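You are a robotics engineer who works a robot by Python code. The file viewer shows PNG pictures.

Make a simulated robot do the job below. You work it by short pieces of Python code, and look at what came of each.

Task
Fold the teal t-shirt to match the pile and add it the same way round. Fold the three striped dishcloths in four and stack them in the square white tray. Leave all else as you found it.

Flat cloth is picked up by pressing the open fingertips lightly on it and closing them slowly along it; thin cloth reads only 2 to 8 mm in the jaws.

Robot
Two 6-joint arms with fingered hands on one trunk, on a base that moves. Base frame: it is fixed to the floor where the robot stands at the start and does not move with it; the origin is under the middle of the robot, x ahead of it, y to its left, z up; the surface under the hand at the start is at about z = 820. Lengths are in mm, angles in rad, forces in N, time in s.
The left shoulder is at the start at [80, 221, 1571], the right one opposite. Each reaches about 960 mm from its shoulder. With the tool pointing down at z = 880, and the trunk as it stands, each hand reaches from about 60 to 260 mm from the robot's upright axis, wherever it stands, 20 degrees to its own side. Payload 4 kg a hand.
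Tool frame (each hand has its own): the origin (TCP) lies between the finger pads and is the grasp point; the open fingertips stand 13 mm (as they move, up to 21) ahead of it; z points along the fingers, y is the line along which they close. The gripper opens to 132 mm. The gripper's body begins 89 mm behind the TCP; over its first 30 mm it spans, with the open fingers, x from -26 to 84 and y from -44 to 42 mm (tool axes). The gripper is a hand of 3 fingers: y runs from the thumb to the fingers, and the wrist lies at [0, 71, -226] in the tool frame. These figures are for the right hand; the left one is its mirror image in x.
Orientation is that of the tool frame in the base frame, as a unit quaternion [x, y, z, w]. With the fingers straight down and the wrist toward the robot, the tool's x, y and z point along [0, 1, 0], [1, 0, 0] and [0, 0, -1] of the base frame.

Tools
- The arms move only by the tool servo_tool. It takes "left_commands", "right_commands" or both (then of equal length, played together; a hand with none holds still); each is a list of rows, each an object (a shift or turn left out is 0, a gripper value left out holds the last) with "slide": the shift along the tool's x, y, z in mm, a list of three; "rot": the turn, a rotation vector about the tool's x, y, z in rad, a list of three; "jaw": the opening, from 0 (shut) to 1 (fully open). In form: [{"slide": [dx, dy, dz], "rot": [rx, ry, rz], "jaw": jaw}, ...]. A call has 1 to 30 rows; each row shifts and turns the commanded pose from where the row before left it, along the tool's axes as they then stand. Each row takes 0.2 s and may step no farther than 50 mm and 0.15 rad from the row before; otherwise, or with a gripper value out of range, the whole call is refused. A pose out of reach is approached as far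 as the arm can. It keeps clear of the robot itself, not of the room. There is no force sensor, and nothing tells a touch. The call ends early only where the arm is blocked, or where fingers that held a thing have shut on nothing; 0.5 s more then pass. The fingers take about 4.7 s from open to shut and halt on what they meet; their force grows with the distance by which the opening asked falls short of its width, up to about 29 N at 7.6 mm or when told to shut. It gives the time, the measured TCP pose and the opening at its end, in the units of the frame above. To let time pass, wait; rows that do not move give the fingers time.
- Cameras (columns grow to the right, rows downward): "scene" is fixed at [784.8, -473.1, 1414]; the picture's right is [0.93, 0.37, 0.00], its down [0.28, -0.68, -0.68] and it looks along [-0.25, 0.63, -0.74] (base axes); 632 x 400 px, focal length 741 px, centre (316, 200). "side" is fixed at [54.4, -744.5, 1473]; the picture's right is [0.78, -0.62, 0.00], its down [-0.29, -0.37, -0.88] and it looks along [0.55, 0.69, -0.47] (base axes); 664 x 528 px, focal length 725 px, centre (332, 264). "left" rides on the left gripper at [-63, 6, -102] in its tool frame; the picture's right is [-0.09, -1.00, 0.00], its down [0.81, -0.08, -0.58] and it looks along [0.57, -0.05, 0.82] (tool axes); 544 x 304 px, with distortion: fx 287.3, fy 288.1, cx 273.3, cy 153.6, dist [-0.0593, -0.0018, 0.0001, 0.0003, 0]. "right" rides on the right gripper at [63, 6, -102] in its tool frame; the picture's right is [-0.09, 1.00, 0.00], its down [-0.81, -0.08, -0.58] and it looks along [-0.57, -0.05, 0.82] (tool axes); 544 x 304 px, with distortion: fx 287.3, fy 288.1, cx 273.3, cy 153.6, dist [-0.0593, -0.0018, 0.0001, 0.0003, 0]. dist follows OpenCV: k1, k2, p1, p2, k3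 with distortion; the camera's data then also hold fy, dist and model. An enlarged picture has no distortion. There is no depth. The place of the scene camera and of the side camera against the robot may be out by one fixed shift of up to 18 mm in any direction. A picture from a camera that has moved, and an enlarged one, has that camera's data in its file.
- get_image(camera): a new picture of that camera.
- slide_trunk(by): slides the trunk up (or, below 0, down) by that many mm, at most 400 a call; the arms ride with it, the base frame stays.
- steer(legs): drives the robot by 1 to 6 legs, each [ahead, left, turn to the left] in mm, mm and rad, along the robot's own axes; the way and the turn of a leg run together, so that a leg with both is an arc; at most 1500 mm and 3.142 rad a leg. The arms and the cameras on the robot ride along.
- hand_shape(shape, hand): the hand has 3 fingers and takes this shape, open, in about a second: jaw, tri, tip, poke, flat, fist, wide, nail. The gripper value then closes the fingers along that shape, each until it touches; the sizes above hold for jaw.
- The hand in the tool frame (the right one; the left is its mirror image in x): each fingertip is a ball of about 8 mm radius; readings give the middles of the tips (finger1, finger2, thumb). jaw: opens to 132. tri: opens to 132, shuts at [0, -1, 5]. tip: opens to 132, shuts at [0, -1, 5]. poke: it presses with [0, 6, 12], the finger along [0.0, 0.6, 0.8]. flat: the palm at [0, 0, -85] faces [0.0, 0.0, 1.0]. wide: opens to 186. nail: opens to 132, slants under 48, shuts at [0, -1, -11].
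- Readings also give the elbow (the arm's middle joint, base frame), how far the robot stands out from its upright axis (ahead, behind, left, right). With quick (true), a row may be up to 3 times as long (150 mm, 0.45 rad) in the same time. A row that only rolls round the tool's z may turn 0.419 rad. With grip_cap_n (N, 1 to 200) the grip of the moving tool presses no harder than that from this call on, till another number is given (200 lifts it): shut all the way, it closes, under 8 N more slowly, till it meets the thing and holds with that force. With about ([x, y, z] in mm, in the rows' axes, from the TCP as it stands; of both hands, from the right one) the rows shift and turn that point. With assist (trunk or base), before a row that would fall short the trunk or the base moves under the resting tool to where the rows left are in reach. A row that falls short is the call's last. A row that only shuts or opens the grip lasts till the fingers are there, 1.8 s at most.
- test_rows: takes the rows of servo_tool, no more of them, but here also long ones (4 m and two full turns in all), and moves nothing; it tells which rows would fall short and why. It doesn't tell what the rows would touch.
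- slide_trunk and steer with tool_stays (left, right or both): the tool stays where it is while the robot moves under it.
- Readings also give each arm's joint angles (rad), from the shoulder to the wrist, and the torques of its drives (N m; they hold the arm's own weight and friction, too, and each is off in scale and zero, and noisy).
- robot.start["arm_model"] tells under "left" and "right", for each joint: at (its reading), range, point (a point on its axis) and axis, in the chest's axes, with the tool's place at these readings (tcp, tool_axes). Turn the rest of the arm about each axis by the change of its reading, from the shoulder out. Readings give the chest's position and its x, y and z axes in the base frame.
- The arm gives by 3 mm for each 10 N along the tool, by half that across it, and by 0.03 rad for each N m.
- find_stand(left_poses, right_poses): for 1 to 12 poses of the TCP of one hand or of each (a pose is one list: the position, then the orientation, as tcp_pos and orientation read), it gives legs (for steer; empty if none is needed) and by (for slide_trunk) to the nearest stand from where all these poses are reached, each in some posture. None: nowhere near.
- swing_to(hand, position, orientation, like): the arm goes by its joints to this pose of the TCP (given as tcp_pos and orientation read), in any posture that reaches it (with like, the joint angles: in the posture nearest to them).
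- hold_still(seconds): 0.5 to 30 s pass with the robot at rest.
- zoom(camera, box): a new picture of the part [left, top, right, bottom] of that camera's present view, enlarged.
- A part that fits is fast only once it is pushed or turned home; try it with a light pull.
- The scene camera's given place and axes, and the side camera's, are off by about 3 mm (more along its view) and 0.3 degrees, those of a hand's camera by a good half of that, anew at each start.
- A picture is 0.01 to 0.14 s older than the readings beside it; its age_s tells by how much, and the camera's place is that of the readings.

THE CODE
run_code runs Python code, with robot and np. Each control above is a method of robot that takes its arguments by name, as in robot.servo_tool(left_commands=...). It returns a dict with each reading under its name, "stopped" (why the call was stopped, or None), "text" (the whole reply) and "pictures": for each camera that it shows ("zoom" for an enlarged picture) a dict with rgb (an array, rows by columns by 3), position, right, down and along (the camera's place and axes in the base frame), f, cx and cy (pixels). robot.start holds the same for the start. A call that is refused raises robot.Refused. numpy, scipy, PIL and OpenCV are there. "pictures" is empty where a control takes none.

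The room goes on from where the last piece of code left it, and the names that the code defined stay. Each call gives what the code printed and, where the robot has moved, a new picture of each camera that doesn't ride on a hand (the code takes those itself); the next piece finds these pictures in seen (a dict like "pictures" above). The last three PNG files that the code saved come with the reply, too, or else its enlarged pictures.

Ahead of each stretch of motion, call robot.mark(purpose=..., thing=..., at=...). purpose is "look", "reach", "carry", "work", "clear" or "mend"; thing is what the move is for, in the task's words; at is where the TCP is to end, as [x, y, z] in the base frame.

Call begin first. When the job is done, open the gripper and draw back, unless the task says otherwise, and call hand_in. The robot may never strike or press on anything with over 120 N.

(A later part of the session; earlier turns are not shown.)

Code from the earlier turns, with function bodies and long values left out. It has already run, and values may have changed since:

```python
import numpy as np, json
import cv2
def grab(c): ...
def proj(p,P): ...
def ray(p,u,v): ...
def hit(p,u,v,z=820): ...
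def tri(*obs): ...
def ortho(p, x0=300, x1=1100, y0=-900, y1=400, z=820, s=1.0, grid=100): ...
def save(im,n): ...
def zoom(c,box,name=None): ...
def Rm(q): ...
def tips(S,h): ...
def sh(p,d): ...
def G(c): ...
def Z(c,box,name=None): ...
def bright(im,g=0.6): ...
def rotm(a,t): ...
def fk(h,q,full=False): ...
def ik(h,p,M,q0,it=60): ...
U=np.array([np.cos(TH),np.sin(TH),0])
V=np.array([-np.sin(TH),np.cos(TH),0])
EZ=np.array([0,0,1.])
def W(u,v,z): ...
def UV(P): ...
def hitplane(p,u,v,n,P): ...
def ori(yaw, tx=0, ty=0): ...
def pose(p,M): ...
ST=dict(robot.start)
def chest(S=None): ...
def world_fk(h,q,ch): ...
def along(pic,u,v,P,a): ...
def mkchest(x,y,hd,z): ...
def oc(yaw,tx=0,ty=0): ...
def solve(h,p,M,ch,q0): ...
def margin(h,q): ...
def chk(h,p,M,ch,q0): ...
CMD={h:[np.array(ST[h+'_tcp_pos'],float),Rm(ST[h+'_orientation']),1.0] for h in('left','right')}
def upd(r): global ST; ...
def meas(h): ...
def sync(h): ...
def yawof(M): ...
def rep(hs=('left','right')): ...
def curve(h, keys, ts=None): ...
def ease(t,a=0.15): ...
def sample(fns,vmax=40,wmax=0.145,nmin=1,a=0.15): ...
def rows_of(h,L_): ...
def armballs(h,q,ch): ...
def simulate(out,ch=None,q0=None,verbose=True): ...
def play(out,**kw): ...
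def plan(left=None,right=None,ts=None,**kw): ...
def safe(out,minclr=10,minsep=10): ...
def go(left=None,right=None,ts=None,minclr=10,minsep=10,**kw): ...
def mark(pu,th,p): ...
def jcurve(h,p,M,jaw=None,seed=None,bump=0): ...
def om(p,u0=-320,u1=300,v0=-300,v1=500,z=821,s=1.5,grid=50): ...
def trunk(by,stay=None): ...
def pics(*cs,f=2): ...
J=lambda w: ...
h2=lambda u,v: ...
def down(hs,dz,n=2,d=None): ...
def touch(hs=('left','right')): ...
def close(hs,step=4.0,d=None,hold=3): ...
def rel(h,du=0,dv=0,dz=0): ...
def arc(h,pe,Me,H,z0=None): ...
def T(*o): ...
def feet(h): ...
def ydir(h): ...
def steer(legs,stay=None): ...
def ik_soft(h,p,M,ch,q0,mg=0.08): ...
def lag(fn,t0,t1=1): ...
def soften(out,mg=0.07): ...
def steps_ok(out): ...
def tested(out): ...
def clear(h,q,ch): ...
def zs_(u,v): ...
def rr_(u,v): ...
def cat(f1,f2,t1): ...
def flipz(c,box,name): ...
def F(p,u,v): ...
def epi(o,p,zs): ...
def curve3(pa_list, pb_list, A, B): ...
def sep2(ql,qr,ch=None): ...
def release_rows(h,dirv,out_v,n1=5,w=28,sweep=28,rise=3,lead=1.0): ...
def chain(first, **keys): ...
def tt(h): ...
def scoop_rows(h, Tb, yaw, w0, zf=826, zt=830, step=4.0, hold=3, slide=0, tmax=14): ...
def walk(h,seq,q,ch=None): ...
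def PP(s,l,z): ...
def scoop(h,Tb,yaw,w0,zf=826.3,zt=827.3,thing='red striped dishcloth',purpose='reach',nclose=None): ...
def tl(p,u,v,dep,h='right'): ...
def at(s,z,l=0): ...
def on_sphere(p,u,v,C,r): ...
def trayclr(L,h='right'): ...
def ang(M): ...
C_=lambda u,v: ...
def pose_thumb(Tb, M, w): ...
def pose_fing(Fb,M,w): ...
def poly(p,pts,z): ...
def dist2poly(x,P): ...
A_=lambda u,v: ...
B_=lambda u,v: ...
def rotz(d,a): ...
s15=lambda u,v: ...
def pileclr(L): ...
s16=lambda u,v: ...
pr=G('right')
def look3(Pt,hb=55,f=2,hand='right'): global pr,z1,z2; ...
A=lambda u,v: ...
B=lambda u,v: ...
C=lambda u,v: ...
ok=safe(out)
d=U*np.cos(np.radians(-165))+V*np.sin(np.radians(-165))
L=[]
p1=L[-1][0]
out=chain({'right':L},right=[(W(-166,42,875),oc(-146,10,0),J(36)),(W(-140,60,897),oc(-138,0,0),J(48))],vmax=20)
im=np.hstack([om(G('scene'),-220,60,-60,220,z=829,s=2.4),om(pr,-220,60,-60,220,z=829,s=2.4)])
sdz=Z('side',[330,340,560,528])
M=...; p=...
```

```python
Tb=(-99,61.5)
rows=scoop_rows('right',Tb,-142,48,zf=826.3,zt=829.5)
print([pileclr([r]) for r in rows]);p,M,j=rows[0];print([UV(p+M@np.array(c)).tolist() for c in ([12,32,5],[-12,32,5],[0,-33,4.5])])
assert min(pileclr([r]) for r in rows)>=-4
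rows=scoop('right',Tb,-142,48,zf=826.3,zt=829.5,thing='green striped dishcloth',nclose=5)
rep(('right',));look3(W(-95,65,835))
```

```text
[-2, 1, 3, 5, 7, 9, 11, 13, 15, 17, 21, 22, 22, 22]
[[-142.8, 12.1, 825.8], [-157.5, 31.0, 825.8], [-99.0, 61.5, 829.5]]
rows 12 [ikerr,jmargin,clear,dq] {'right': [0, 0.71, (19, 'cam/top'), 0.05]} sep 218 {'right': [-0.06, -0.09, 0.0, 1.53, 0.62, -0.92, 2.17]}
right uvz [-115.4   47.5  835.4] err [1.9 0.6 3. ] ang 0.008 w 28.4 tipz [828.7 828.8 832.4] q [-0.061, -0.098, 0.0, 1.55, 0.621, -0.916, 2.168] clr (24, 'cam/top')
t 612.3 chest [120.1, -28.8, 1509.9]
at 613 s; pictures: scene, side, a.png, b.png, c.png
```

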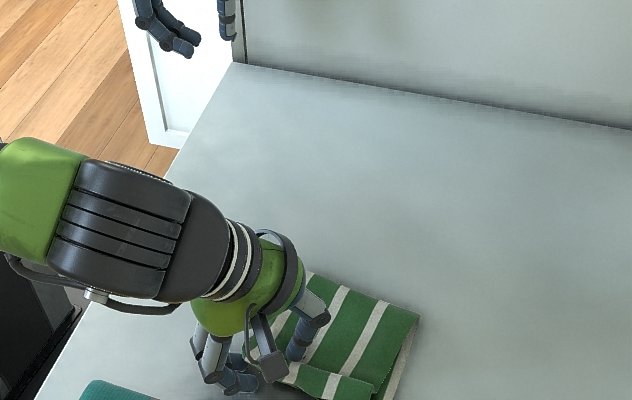

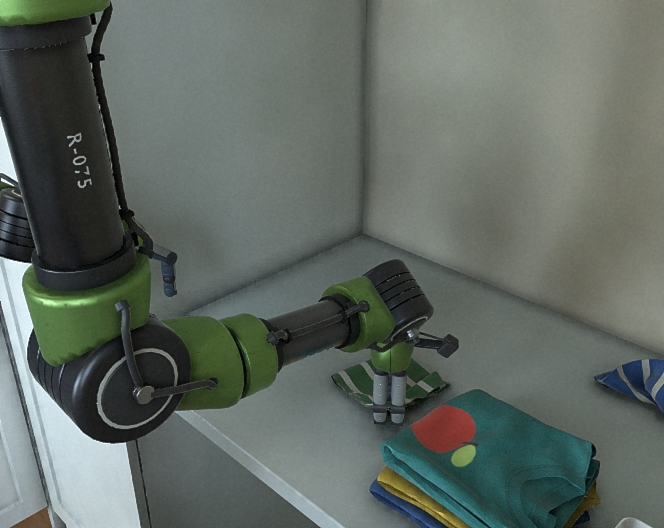

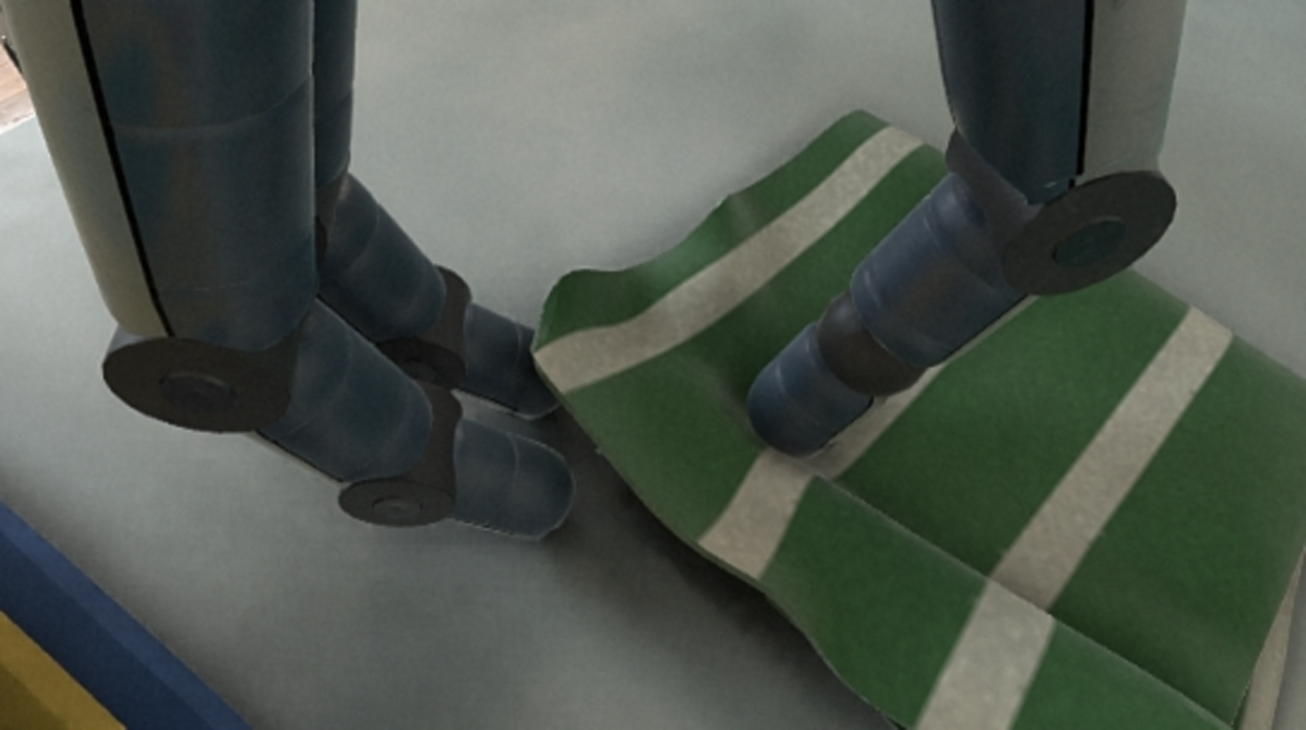

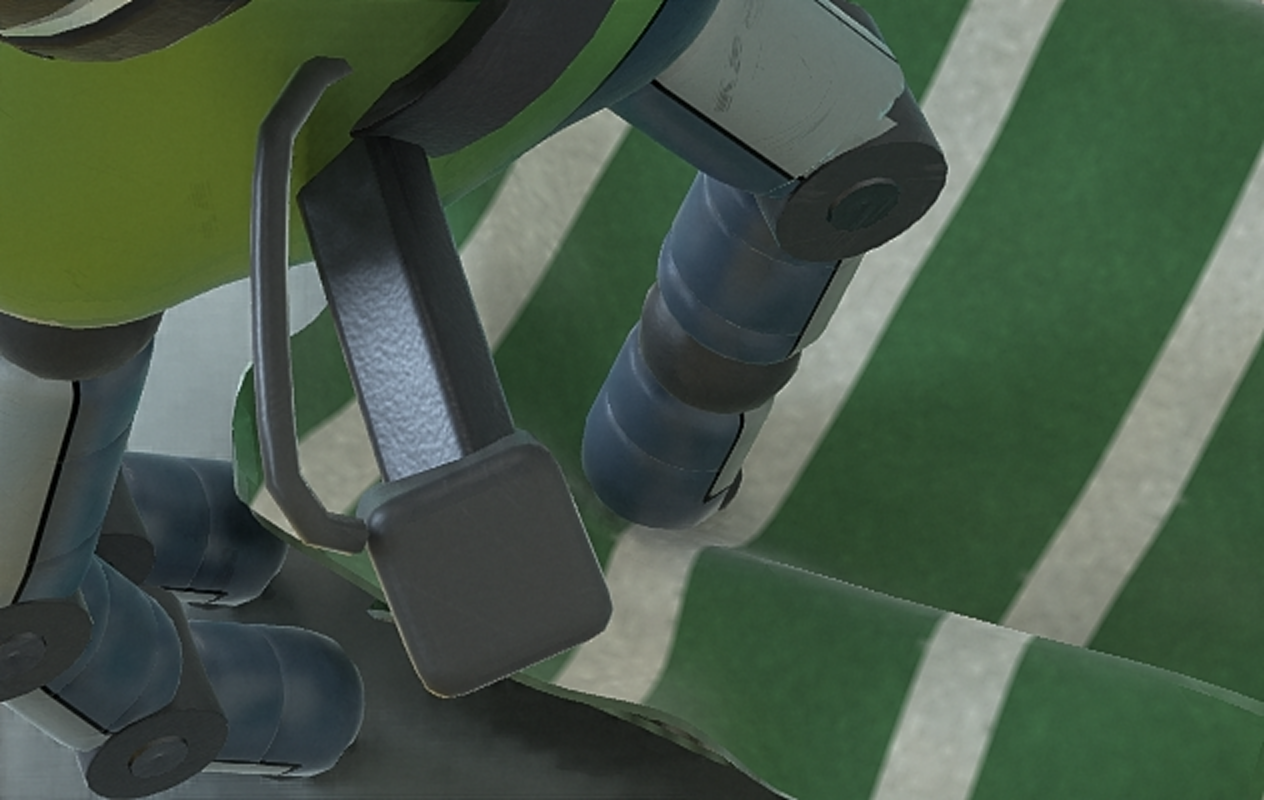

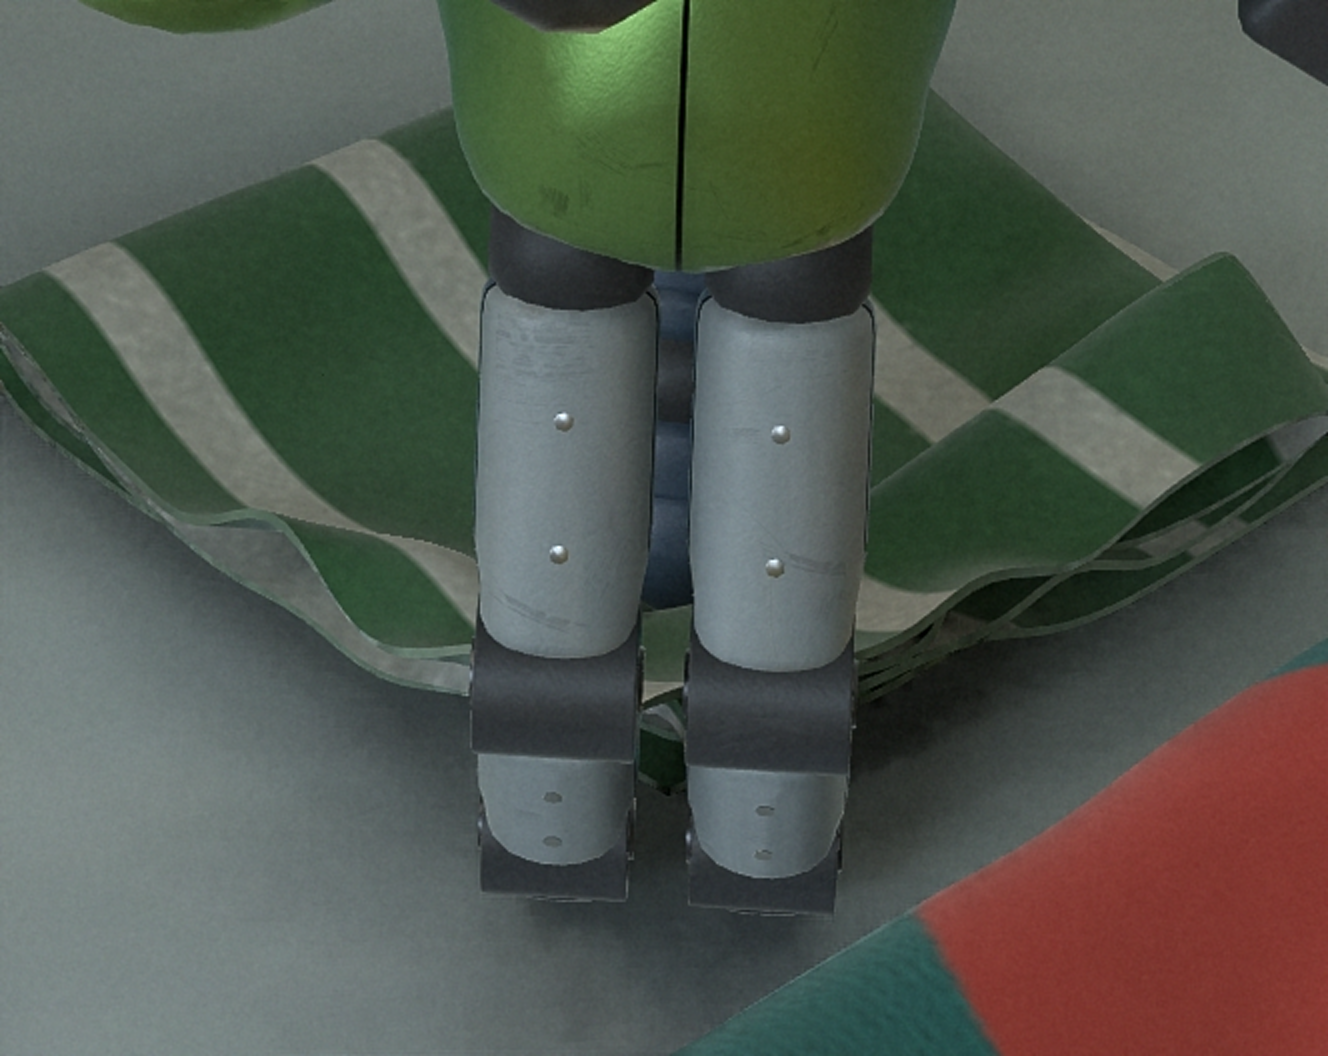

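```python
play({'right':rows[6:]})
rep(('right',))
p,M,_=CMD['right']
mark('carry','green striped dishcloth',W(-195,-372,1025))
out=plan(right=[(rel('right',0,4,25),oc(-142,6,0),0),(rel('right',2,14,64),oc(-142,0,0),0)],vmax=18)
if safe(out): play(out)
rep(('right',));look3(W(-85,70,850),hb=65)
```

```text
right uvz [-106.4   54.6  832.7] err [ 0.8 -0.4  1.9] ang 0.002 w 12.9 tipz [829.3 828.9 834.4] q [-0.044, -0.106, 0.0, 1.522, 0.752, -0.855, 2.056] clr (19, 'cam/top')
t 614.3 chest [119.9, -29.4, 1509.8]
rows 5 [ikerr,jmargin,clear,dq] {'right': [0, 0.59, (25, 'cam/top'), 0.09]} sep 214 {'right': [-0.15, -0.05, 0.0, 1.69, 0.44, -1.09, 2.41]}
right uvz [-104.4   68.6  893.8] err [ 0.8 -0.4 -1. ] ang 0.005 w 12.3 tipz [891.6 892.3 894.5] q [-0.152, -0.058, 0.0, 1.7, 0.442, -1.087, 2.419] clr (153, 'cam/top')
t 615.8 chest [121.1, -29.1, 1509.8]
at 616 s; pictures: scene, side, a.png, b.png, c.png
```

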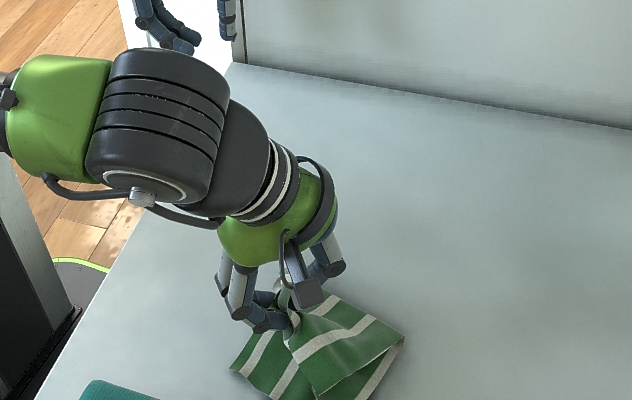

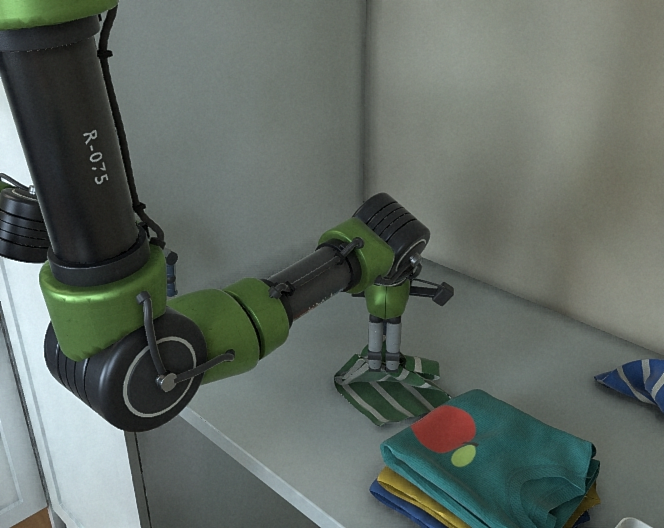

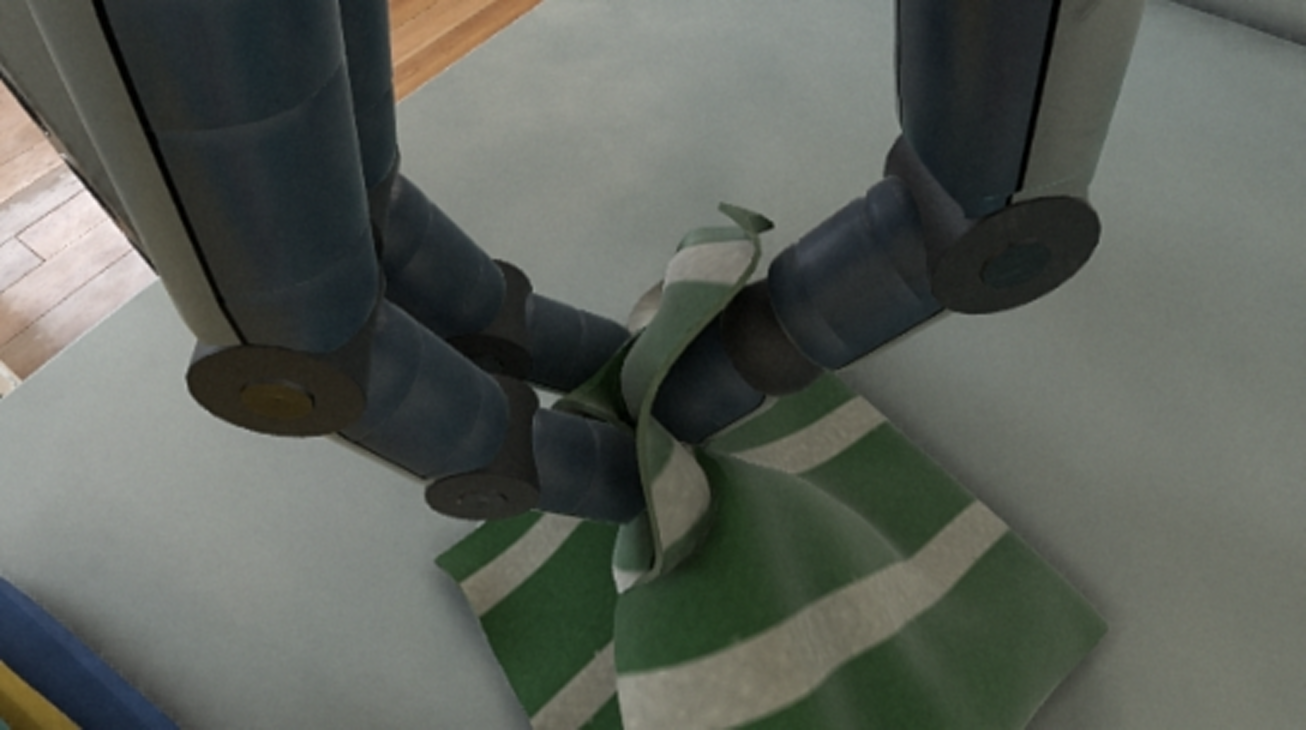

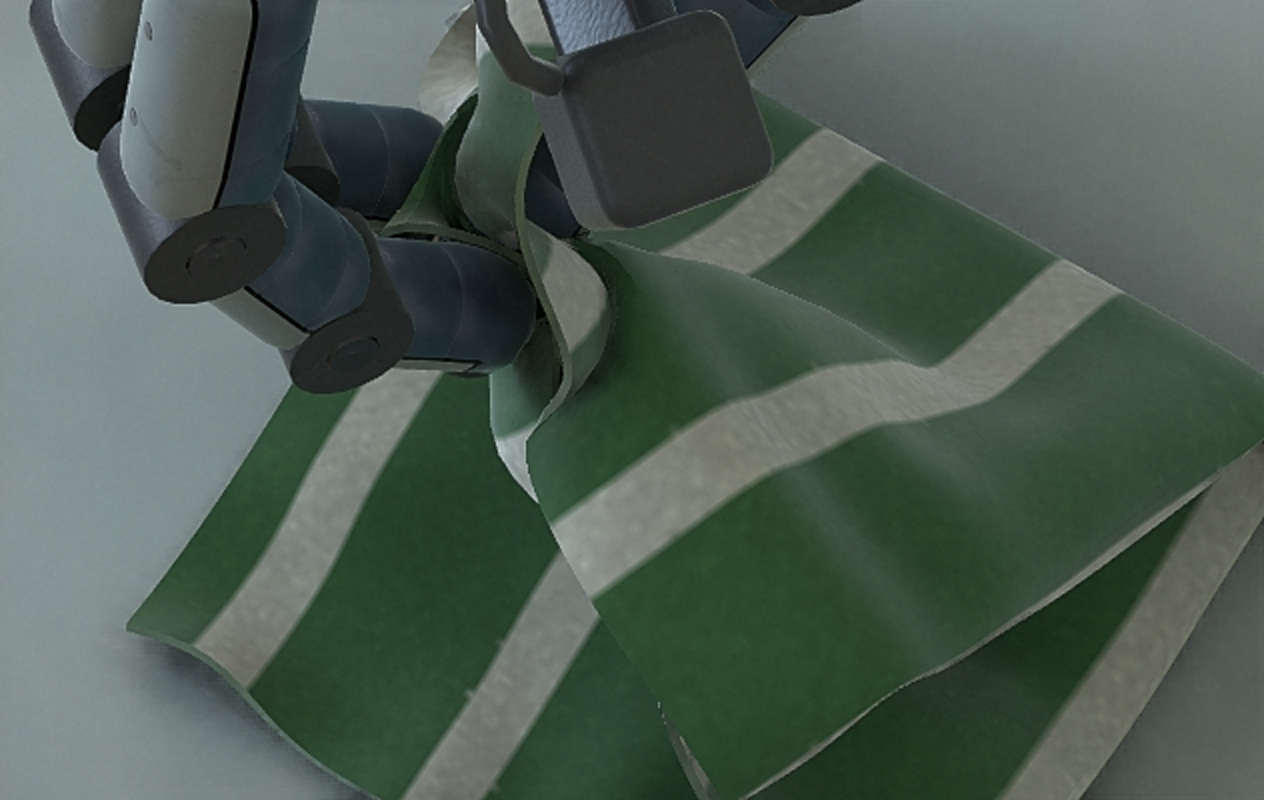

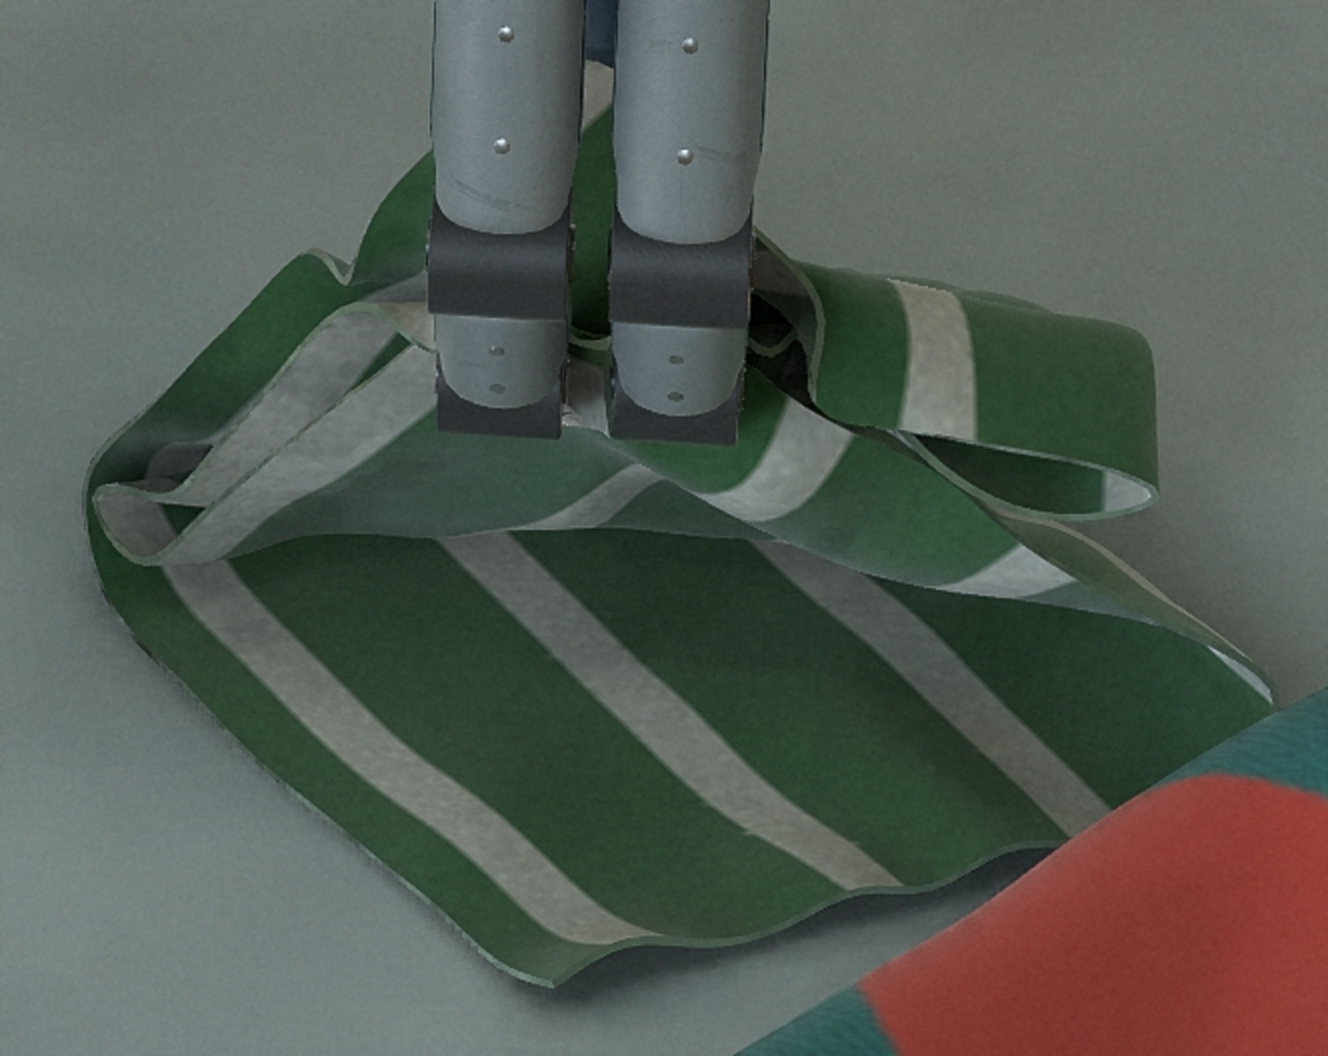

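```python
print('bottom corner',T(A(436,561),B(127,628),C(553,987)))
print('top tip',T(A(772,225),A(772,226)) if False else '')
q=np.array(ST['right_joint angles'])
seq=[(W(-135,55,868),oc(-146,10,0)),(W(-200,70,862),oc(-152,14,0)),(W(-260,85,858),oc(-156,14,0)),(W(-305,95,850),oc(-158,18,0)),(W(-325,88,828),oc(-158,24,0)),(W(-300,98,828),oc(-158,24,0)),(W(-295,100,835),oc(-165,10,0)),(W(-270,100,980),oc(-150,0,0))]
qs=walk('right',seq,q)
print([sep2(ST['left_joint angles'],q_) for q_ in qs])
print({k:v for k,v in ST.items() if 'out' in k or 'stand' in k})
def tr(seq,h='right'):
    old=list(CMD[h]);L=[(p,M,0) for p,M in seq]
    r=robot.test_rows(**{h+'_commands':rows_of(h,L)});CMD[h]=old;return r['text']
print(tr(seq)[:900])
```

```text
bottom corner (array([-146.5,   35.6,  825.1]), [0.3, 1.4, 1.3])
top tip 
   r [-135.   55.  868.] [-0.05 -0.21  0.    1.72  0.66 -0.88  2.22] 0 0.79 (52, 'cam/top')
   r [-200.   70.  862.] [-0.11 -0.42  0.    1.84  0.69 -0.66  2.26] 0 0.73 (114, 'cam/top')
   r [-260.   85.  858.] [-0.25 -0.57  0.    1.91  0.53 -0.48  2.49] 0 0.51 (110, 'cam/top')
   r [-305.   95.  850.] [-0.42 -0.69  0.    1.91  0.34 -0.22  2.77] 0 0.23 (101, 'cam/top')
   r [-325.   88.  828.] [-0.49 -0.74  0.    1.79  0.05  0.06  3.  ] 18 0.0 (88, 'cam/top')
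   r [-300.   98.  828.] [-0.49 -0.68  0.    1.78  0.11  0.01  3.  ] 6 0.0 (78, 'cam/top')
   r [-295.  100.  835.] [-0.56 -0.59  0.    1.9  -0.28 -0.46  3.  ] 112 0.0 (114, 'palm/top')
   r [-270.  100.  980.] [-0.37 -0.49  0.    2.3   0.19 -1.14  2.85] 0 0.15 (237, 'cam/top')
[229, 238, 208, 200, 219, 206, 176, 179]
{'stands out': [550.0, 290.0, 510.0, 300.0], "left joints allow a turn about the tool's z of": [0.698, -1.396], "right joints allow a turn about the tool's z of": [0.349, -1.571], 'right hand out of reach, approached as far as the arm can': 'row 6 (row 6: joint 6 at its end (1 is at the shoulder); short by 5.0 mm and 0.017 rad)'}
right hand would fall short: row 5, 6, 7, 8 (row 5: the arm can't take that pose from this posture; short by 15.0 mm and 0.052 rad; another posture of the arm reaches the last pose; with assist the robot looks for a place from which the rows are in reach)
right fingertips at the last pose, as now bent (base frame): [[441.0, -148.0, 977.0], [426.0, -129.0, 977.0], [444.0, -130.0, 980.0]]
at 616 s; pictures: scene, side
```

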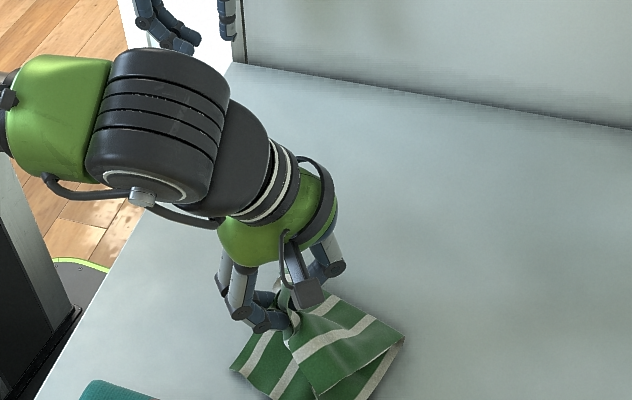

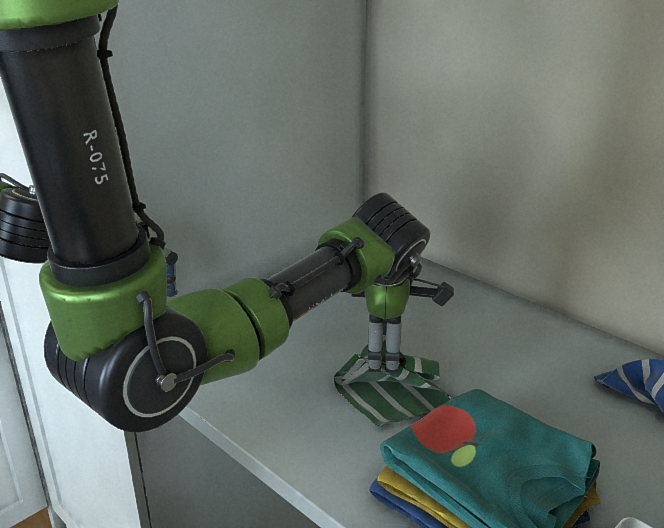

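```python
c0,C0=chest()
for dz in (0,-60,-110):
  for yaw in (-145,-155):
    print('dz',dz,'yaw',yaw)
    ch=(c0+EZ*dz,C0)
    seq=[(W(-200,65,862),oc(yaw,14,0)),(W(-300,80,850),oc(yaw,16,0)),(W(-322,68,828),oc(yaw,20,0)),(W(-295,80,835),oc(yaw,10,0)),(W(-260,90,980),oc(-145,0,0))]
    qs=walk('right',seq,q,ch)
print(robot.start['arm_model']['right'])
```

```text
dz 0 yaw -145
   r [-200.   65.  862.] [-0.03 -0.39  0.    1.82  0.81 -0.8   2.05] 0 0.74 (44, 'cam/top')
   r [-300.   80.  850.] [-0.04 -0.65  0.    1.91  1.   -0.68  1.82] 0 0.5 (101, 'cam/top')
   r [-322.   68.  828.] [ 0.21 -0.68  0.    1.81  1.24 -0.84  1.44] 0 0.48 (12, 'cam/top')
   r [-295.   80.  835.] [-0.14 -0.59  0.    1.88  0.77 -0.66  2.08] 0 0.56 (90, 'cam/top')
   r [-260.   90.  980.] [-0.29 -0.46  0.    2.28  0.3  -1.19  2.68] 0 0.29 (237, 'cam/top')
dz 0 yaw -155
   r [-200.   65.  862.] [-0.11 -0.42  0.    1.84  0.64 -0.63  2.33] 0 0.67 (45, 'cam/top')
   r [-300.   80.  850.] [-0.22 -0.68  0.    1.92  0.79 -0.4   2.2 ] 0 0.48 (101, 'cam/top')
   r [-322.   68.  828.] [-0.02 -0.71  0.    1.82  1.31 -0.48  1.57] 0 0.44 (20, 'cam/top')
   r [-295.   80.  835.] [-0.27 -0.61  0.    1.88  0.5  -0.47  2.5 ] 0 0.5 (89, 'cam/top')
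   r [-260.   90.  980.] [-0.29 -0.46  0.    2.28  0.3  -1.19  2.68] 0 0.29 (237, 'cam/top')
dz -60 yaw -145
   r [-200.   65.  862.] [-0.03 -0.42  0.    2.02  0.71 -0.93  2.2 ] 0 0.55 (44, 'cam/top')
   r [-300.   80.  850.] [-0.04 -0.7   0.    2.11  0.87 -0.77  2.01] 0 0.45 (101, 'cam/top')
   r [-322.   68.  828.] [ 0.21 -0.75  0.    2.03  1.13 -0.89  1.62] 0 0.4 (12, 'cam/top')
   r [-295.   80.  835.] [-0.14 -0.64  0.    2.08  0.66 -0.77  2.23] 0 0.48 (90, 'cam/top')
   r [-260.   90.  980.] [-0.29 -0.41  0.    2.43  0.29 -1.38  2.74] 0 0.14 (237, 'cam/top')
dz -60 yaw -155
   r [-200.   65.  862.] [-0.11 -0.45  0.    2.04  0.53 -0.77  2.47] 0 0.53 (44, 'cam/top')
   r [-300.   80.  850.] [-0.22 -0.73  0.    2.12  0.6  -0.52  2.41] 0 0.42 (101, 'cam/top')
   r [-322.   68.  828.] [-0.02 -0.79  0.    2.04  1.08 -0.53  1.84] 0 0.36 (20, 'cam/top')
   r [-295.   80.  835.] [-0.27 -0.66  0.    2.09  0.39 -0.61  2.63] 0 0.38 (89, 'cam/top')
   r [-260.   90.  980.] [-0.29 -0.41  0.    2.43  0.29 -1.38  2.74] 0 0.14 (237, 'cam/top')
dz -110 yaw -145
   r [-200.   65.  862.] [-0.03 -0.42  0.    2.16  0.65 -1.04  2.31] 0 0.4 (44, 'cam/top')
   r [-300.   80.  850.] [-0.04 -0.73  0.    2.27  0.78 -0.86  2.14] 0 0.29 (101, 'cam/top')
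   r [-322.   68.  828.] [ 0.21 -0.8   0.    2.2   1.04 -0.95  1.75] 0 0.36 (12, 'cam/top')
   r [-295.   80.  835.] [-0.14 -0.67  0.    2.24  0.59 -0.88  2.34] 0 0.33 (90, 'cam/top')
   r [-260.   90.  980.] [-0.29 -0.34  0.    2.54  0.28 -1.56  2.79] 0 0.02 (237, 'cam/top')
dz -110 yaw -155
   r [-200.   65.  862.] [-0.11 -0.46  0.    2.19  0.47 -0.89  2.56] 0 0.38 (44, 'cam/top')
   r [-300.   80.  850.] [-0.22 -0.77  0.    2.28  0.5  -0.63  2.53] 0 0.28 (101, 'cam/top')
   r [-322.   68.  828.] [-0.02 -0.84  0.    2.21  0.92 -0.59  2.02] 0 0.31 (20, 'cam/top')
   r [-295.   80.  835.] [-0.27 -0.69  0.    2.25  0.33 -0.74  2.7 ] 0 0.3 (89, 'cam/top')
   r [-260.   90.  980.] [-0.29 -0.34  0.    2.54  0.28 -1.56  2.79] 0 0.02 (237, 'cam/top')
{'at': [0.09355, 0.77109, 0.0, 0.55711, -0.06597, -2.02161, -0.09931], 'range': [[-1.8675, 1.8675], [-1.15192, 2.16421], [0.0, 0.0], [0.03491, 2.56563], [-2.86234, 2.86234], [-2.00713, 2.00713], [-3.00197, 3.00197]], 'point': [[74.7, -220.2, 104.1], [75.0, -220.2, 0.5], [153.3, -227.6, -80.0], [363.1, -247.3, -241.1], [460.0, -256.4, -303.9], [684.9, -277.5, -359.1], [640.2, -277.5, -412.9]], 'axis': [[0.0032, -0.0004, -1.0], [-0.0935, -0.9956, 0.0001], [0.0, 0.0, 0.0], [-0.0935, -0.9956, 0.0001], [0.9672, -0.0909, -0.2372], [-0.0777, -0.9949, 0.0642], [-0.6391, 0.0003, -0.7691]], 'slides': [False, False, False, False, False, False, False], 'tcp': [615.3, -277.6, -585.0], 'tool_axes': [[0.0015, 1.0, -0.0008], [1.0, -0.0015, 0.0048], [0.0048, -0.0008, -1.0]]}
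at 616 s; pictures: none, as the robot has not moved
```

```python
mark('mend','green striped dishcloth',W(-205,68,862))
out=plan(right=[(W(-128,58,874),oc(-145,8,0),0),(W(-160,60,864),oc(-148,12,0),0),(W(-205,68,862),oc(-150,14,0),0)],vmax=16)
print(pileclr(out['right']))
if safe(out): play(out)
rep(('right',));look3(W(-165,85,840),hb=65)
```

```text
31
rows 9 [ikerr,jmargin,clear,dq] {'right': [0, 0.61, (45, 'cam/top'), 0.07]} sep 216 {'right': [-0.08, -0.42, 0.0, 1.84, 0.74, -0.7, 2.18]}
right uvz [-204.7   68.2  861.5] err [ 0.3  0.2 -0.5] ang 0.004 w 12.2 tipz [857.7 858.1 863.6] q [-0.087, -0.433, 0.0, 1.848, 0.737, -0.689, 2.18] clr (46, 'cam/top')
t 618.2 chest [120.0, -29.4, 1509.8]
at 618 s; pictures: scene, side, a.png, b.png, c.png
```

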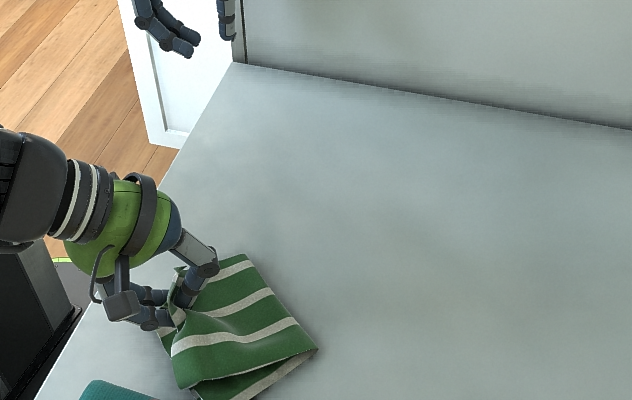

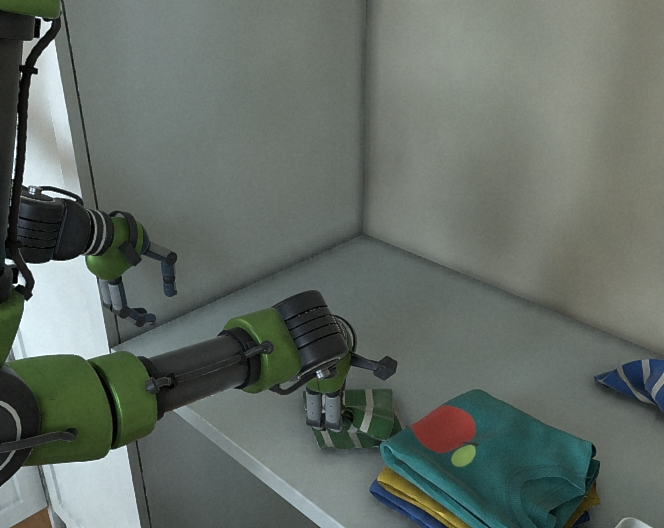

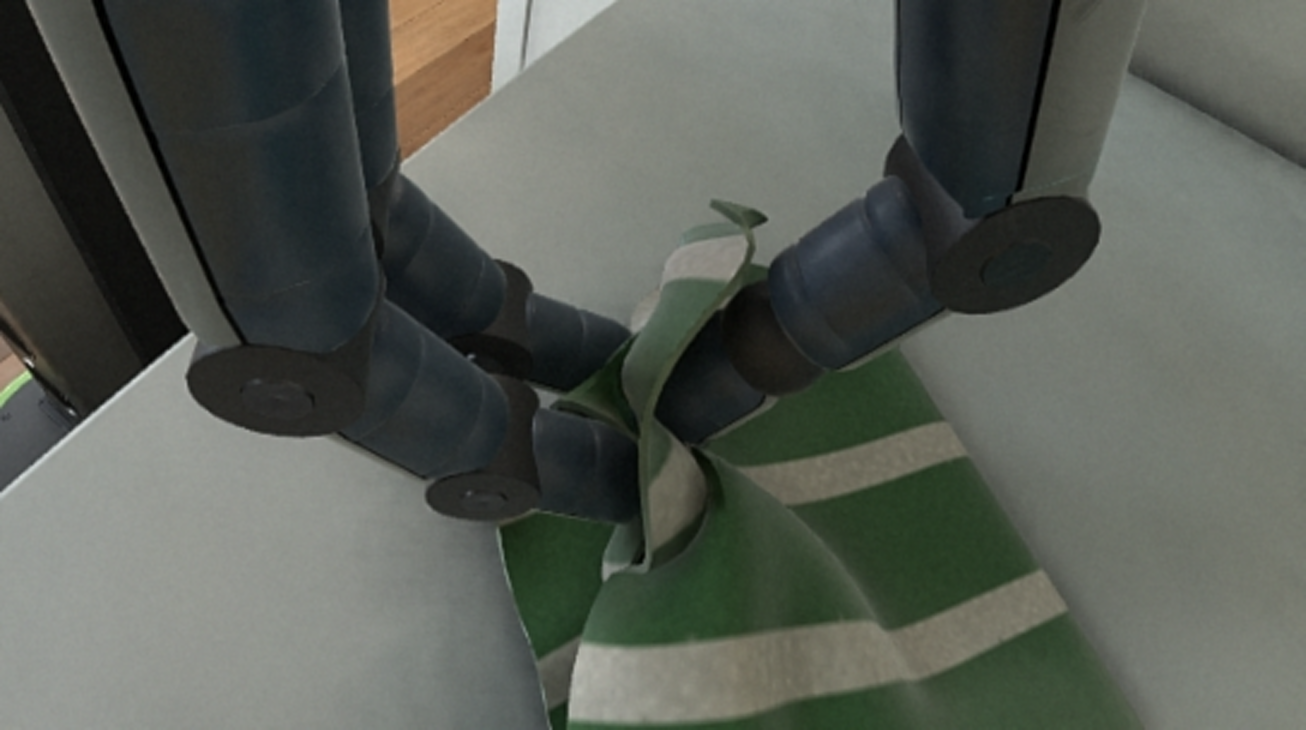

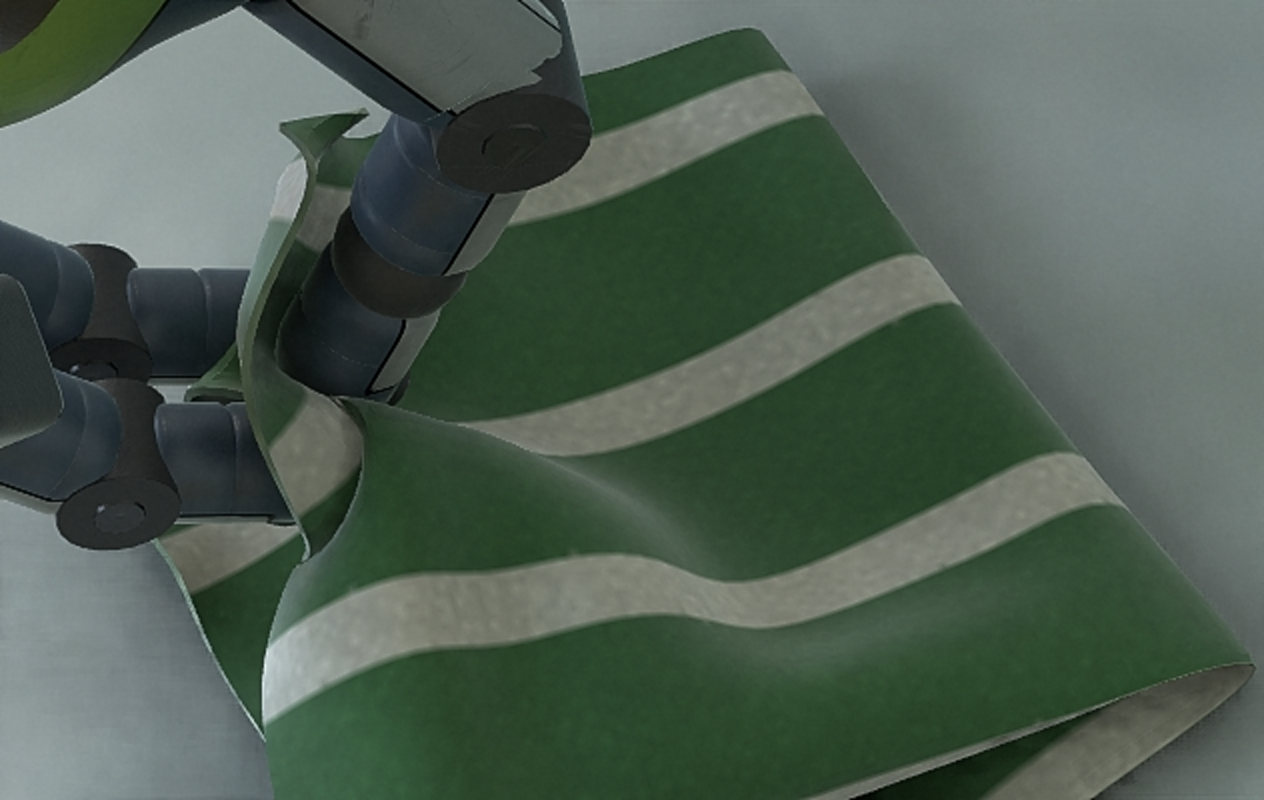

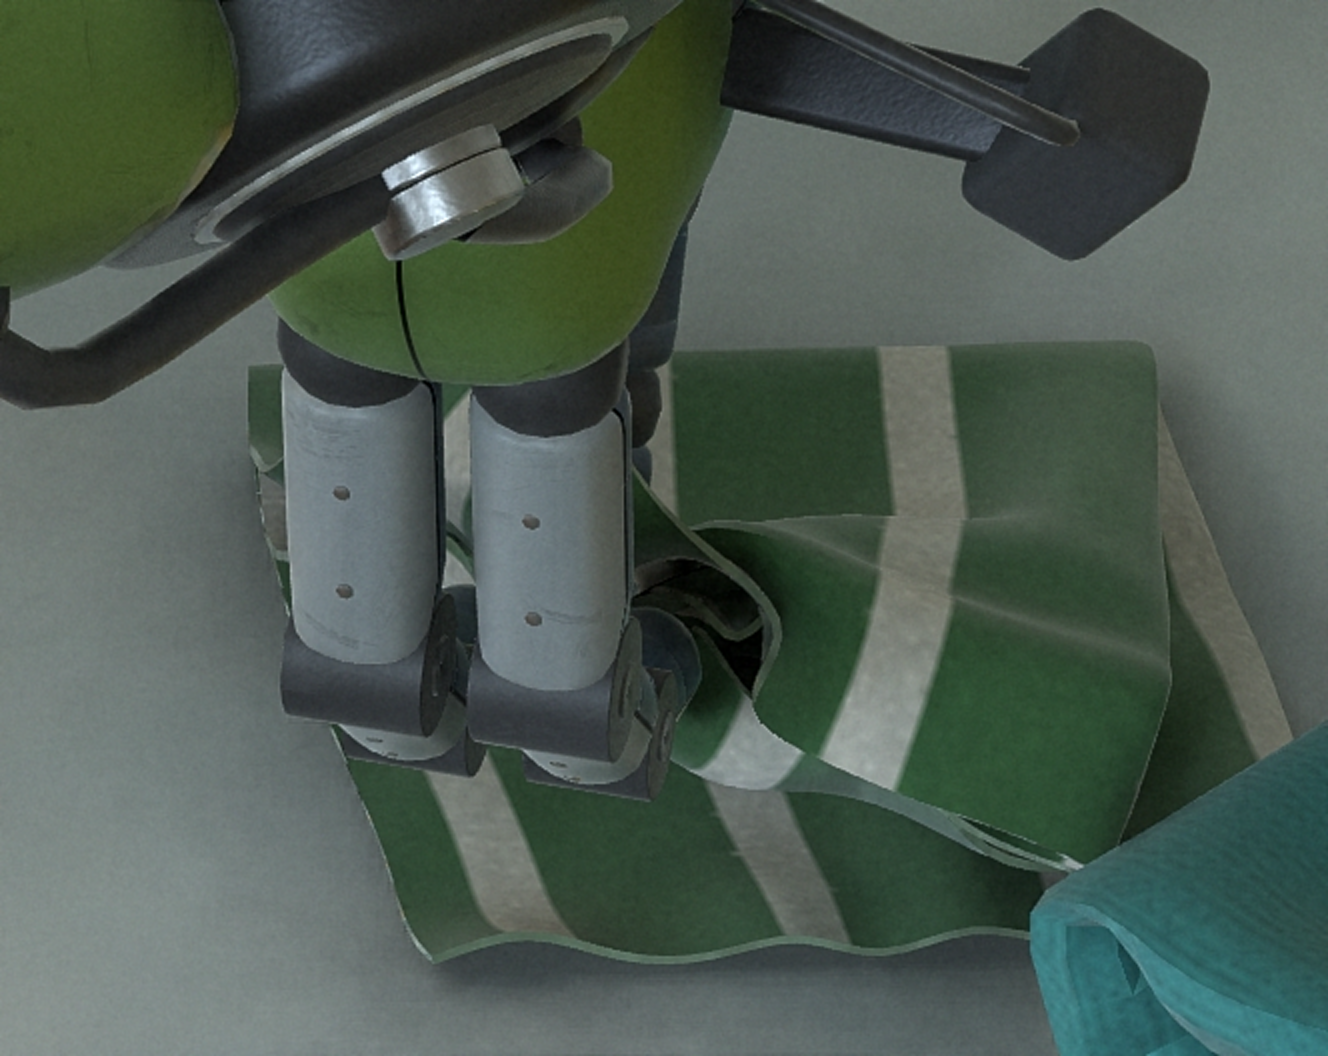

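```python
print('bottom corner',UV(hit(*C(433,960),824)))
print('bottom edge right',UV(hit(*C(1030,935),824)))
print('near spine',T(B(755,28),C(250,368)))
print('far spine',T(B(1252,663),C(1152,345)))
print('top tip',T(A(712,202),B(280,125)),T(A(766,218),B(366,112)))
s_=G('scene');d_=G('side')
im=np.hstack([om(s_,-340,-20,-80,220,z=824,s=2.2),om(d_,-340,-20,-80,220,z=824,s=2.2)]);save(im,'a.png')
```

```text
bottom corner [-233.5   62.5  824. ]
bottom edge right [-176.2   10.9  824. ]
near spine (array([-173.1,  159.4,  832. ]), [0.8, 0.8])
far spine (array([-73.6,  76.5, 825.9]), [1.0, 1.0])
top tip (array([-208.2,   80.5,  895.5]), [0.7, 0.7]) (array([-200.1,   88.8,  890.9]), [0.9, 0.9])
at 618 s; pictures: a.png
```

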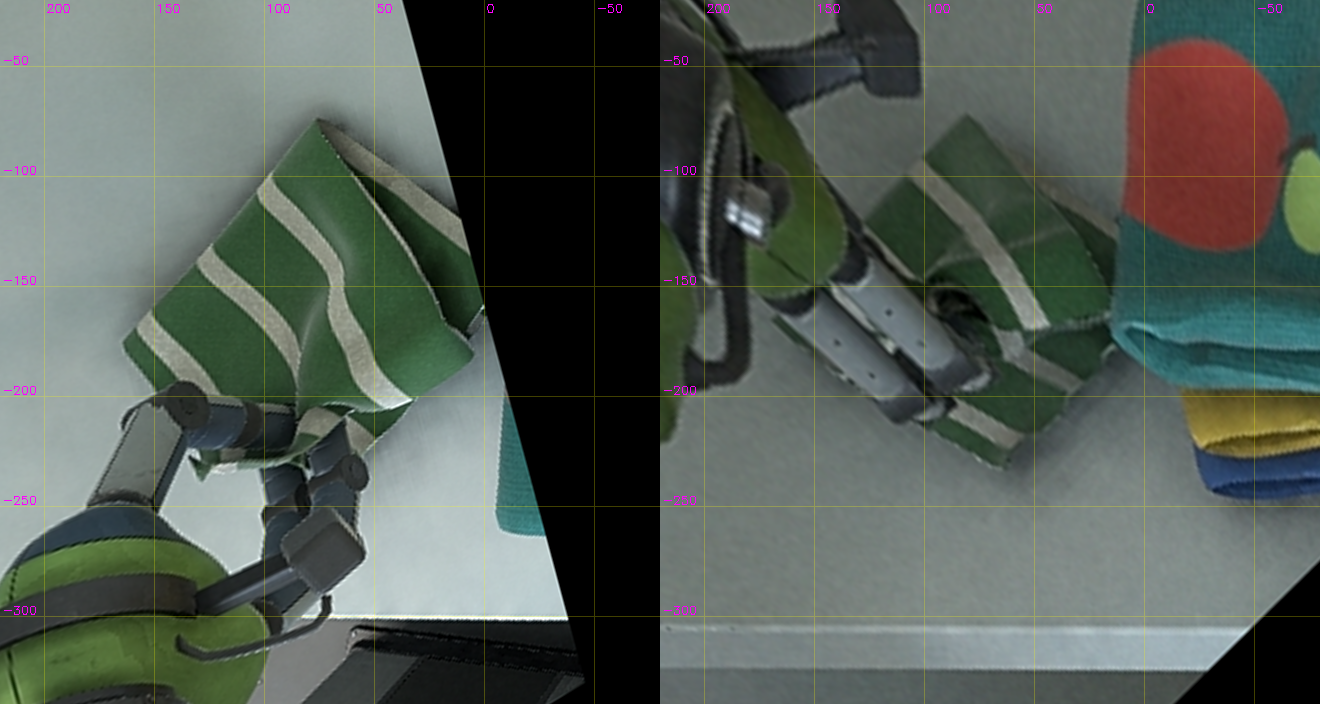

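```python
M=oc(-156,14,0);P=W(-306,70,851)
mark('mend','green striped dishcloth',P)
out=plan(right=[(W(-260,71,857),oc(-154,14,0),0),(P,M,0)],vmax=16)
Tb0=UV(P+M@np.array([0,-15,4.5]));print(Tb0)
for i,w in enumerate((20,27,34,41,48)):
    s=(i+1)/5;M_=oc(-156,14-2*s,0)
    out['right'].append((pose_thumb((Tb0[0],Tb0[1],Tb0[2]-6*s),M_,w),M_,J(w)))
print(pileclr(out['right']),[UV(p+M_@np.array([12,j*66+8,5])).round().tolist() for p,M_,j in out['right'][-6:]])
if safe(out): play(out)
rep(('right',));look3(W(-270,75,835),hb=65)
```

```text
[-291.7   76.4  850.3]
30 [[-307.0, 56.0, 844.0], [-320.0, 51.0, 840.0], [-326.0, 48.0, 837.0], [-332.0, 45.0, 835.0], [-338.0, 42.0, 833.0], [-345.0, 40.0, 830.0]]
rows 13 [ikerr,jmargin,clear,dq] {'right': [0, 0.45, (30, 'cam/top'), 0.04]} sep 220 {'right': [-0.13, -0.7, 0.0, 1.93, 0.75, -0.48, 2.19]}
right uvz [-321.8   63.   840.6] err [ 0.2  0.1 -1.2] ang 0.005 w 47.3 tipz [828.3 828.5 843.5] q [-0.138, -0.707, 0.0, 1.925, 0.766, -0.463, 2.176] clr (31, 'cam/top')
t 621.7 chest [119.5, -29.5, 1509.8]
at 622 s; pictures: scene, side, a.png, b.png, c.png
```

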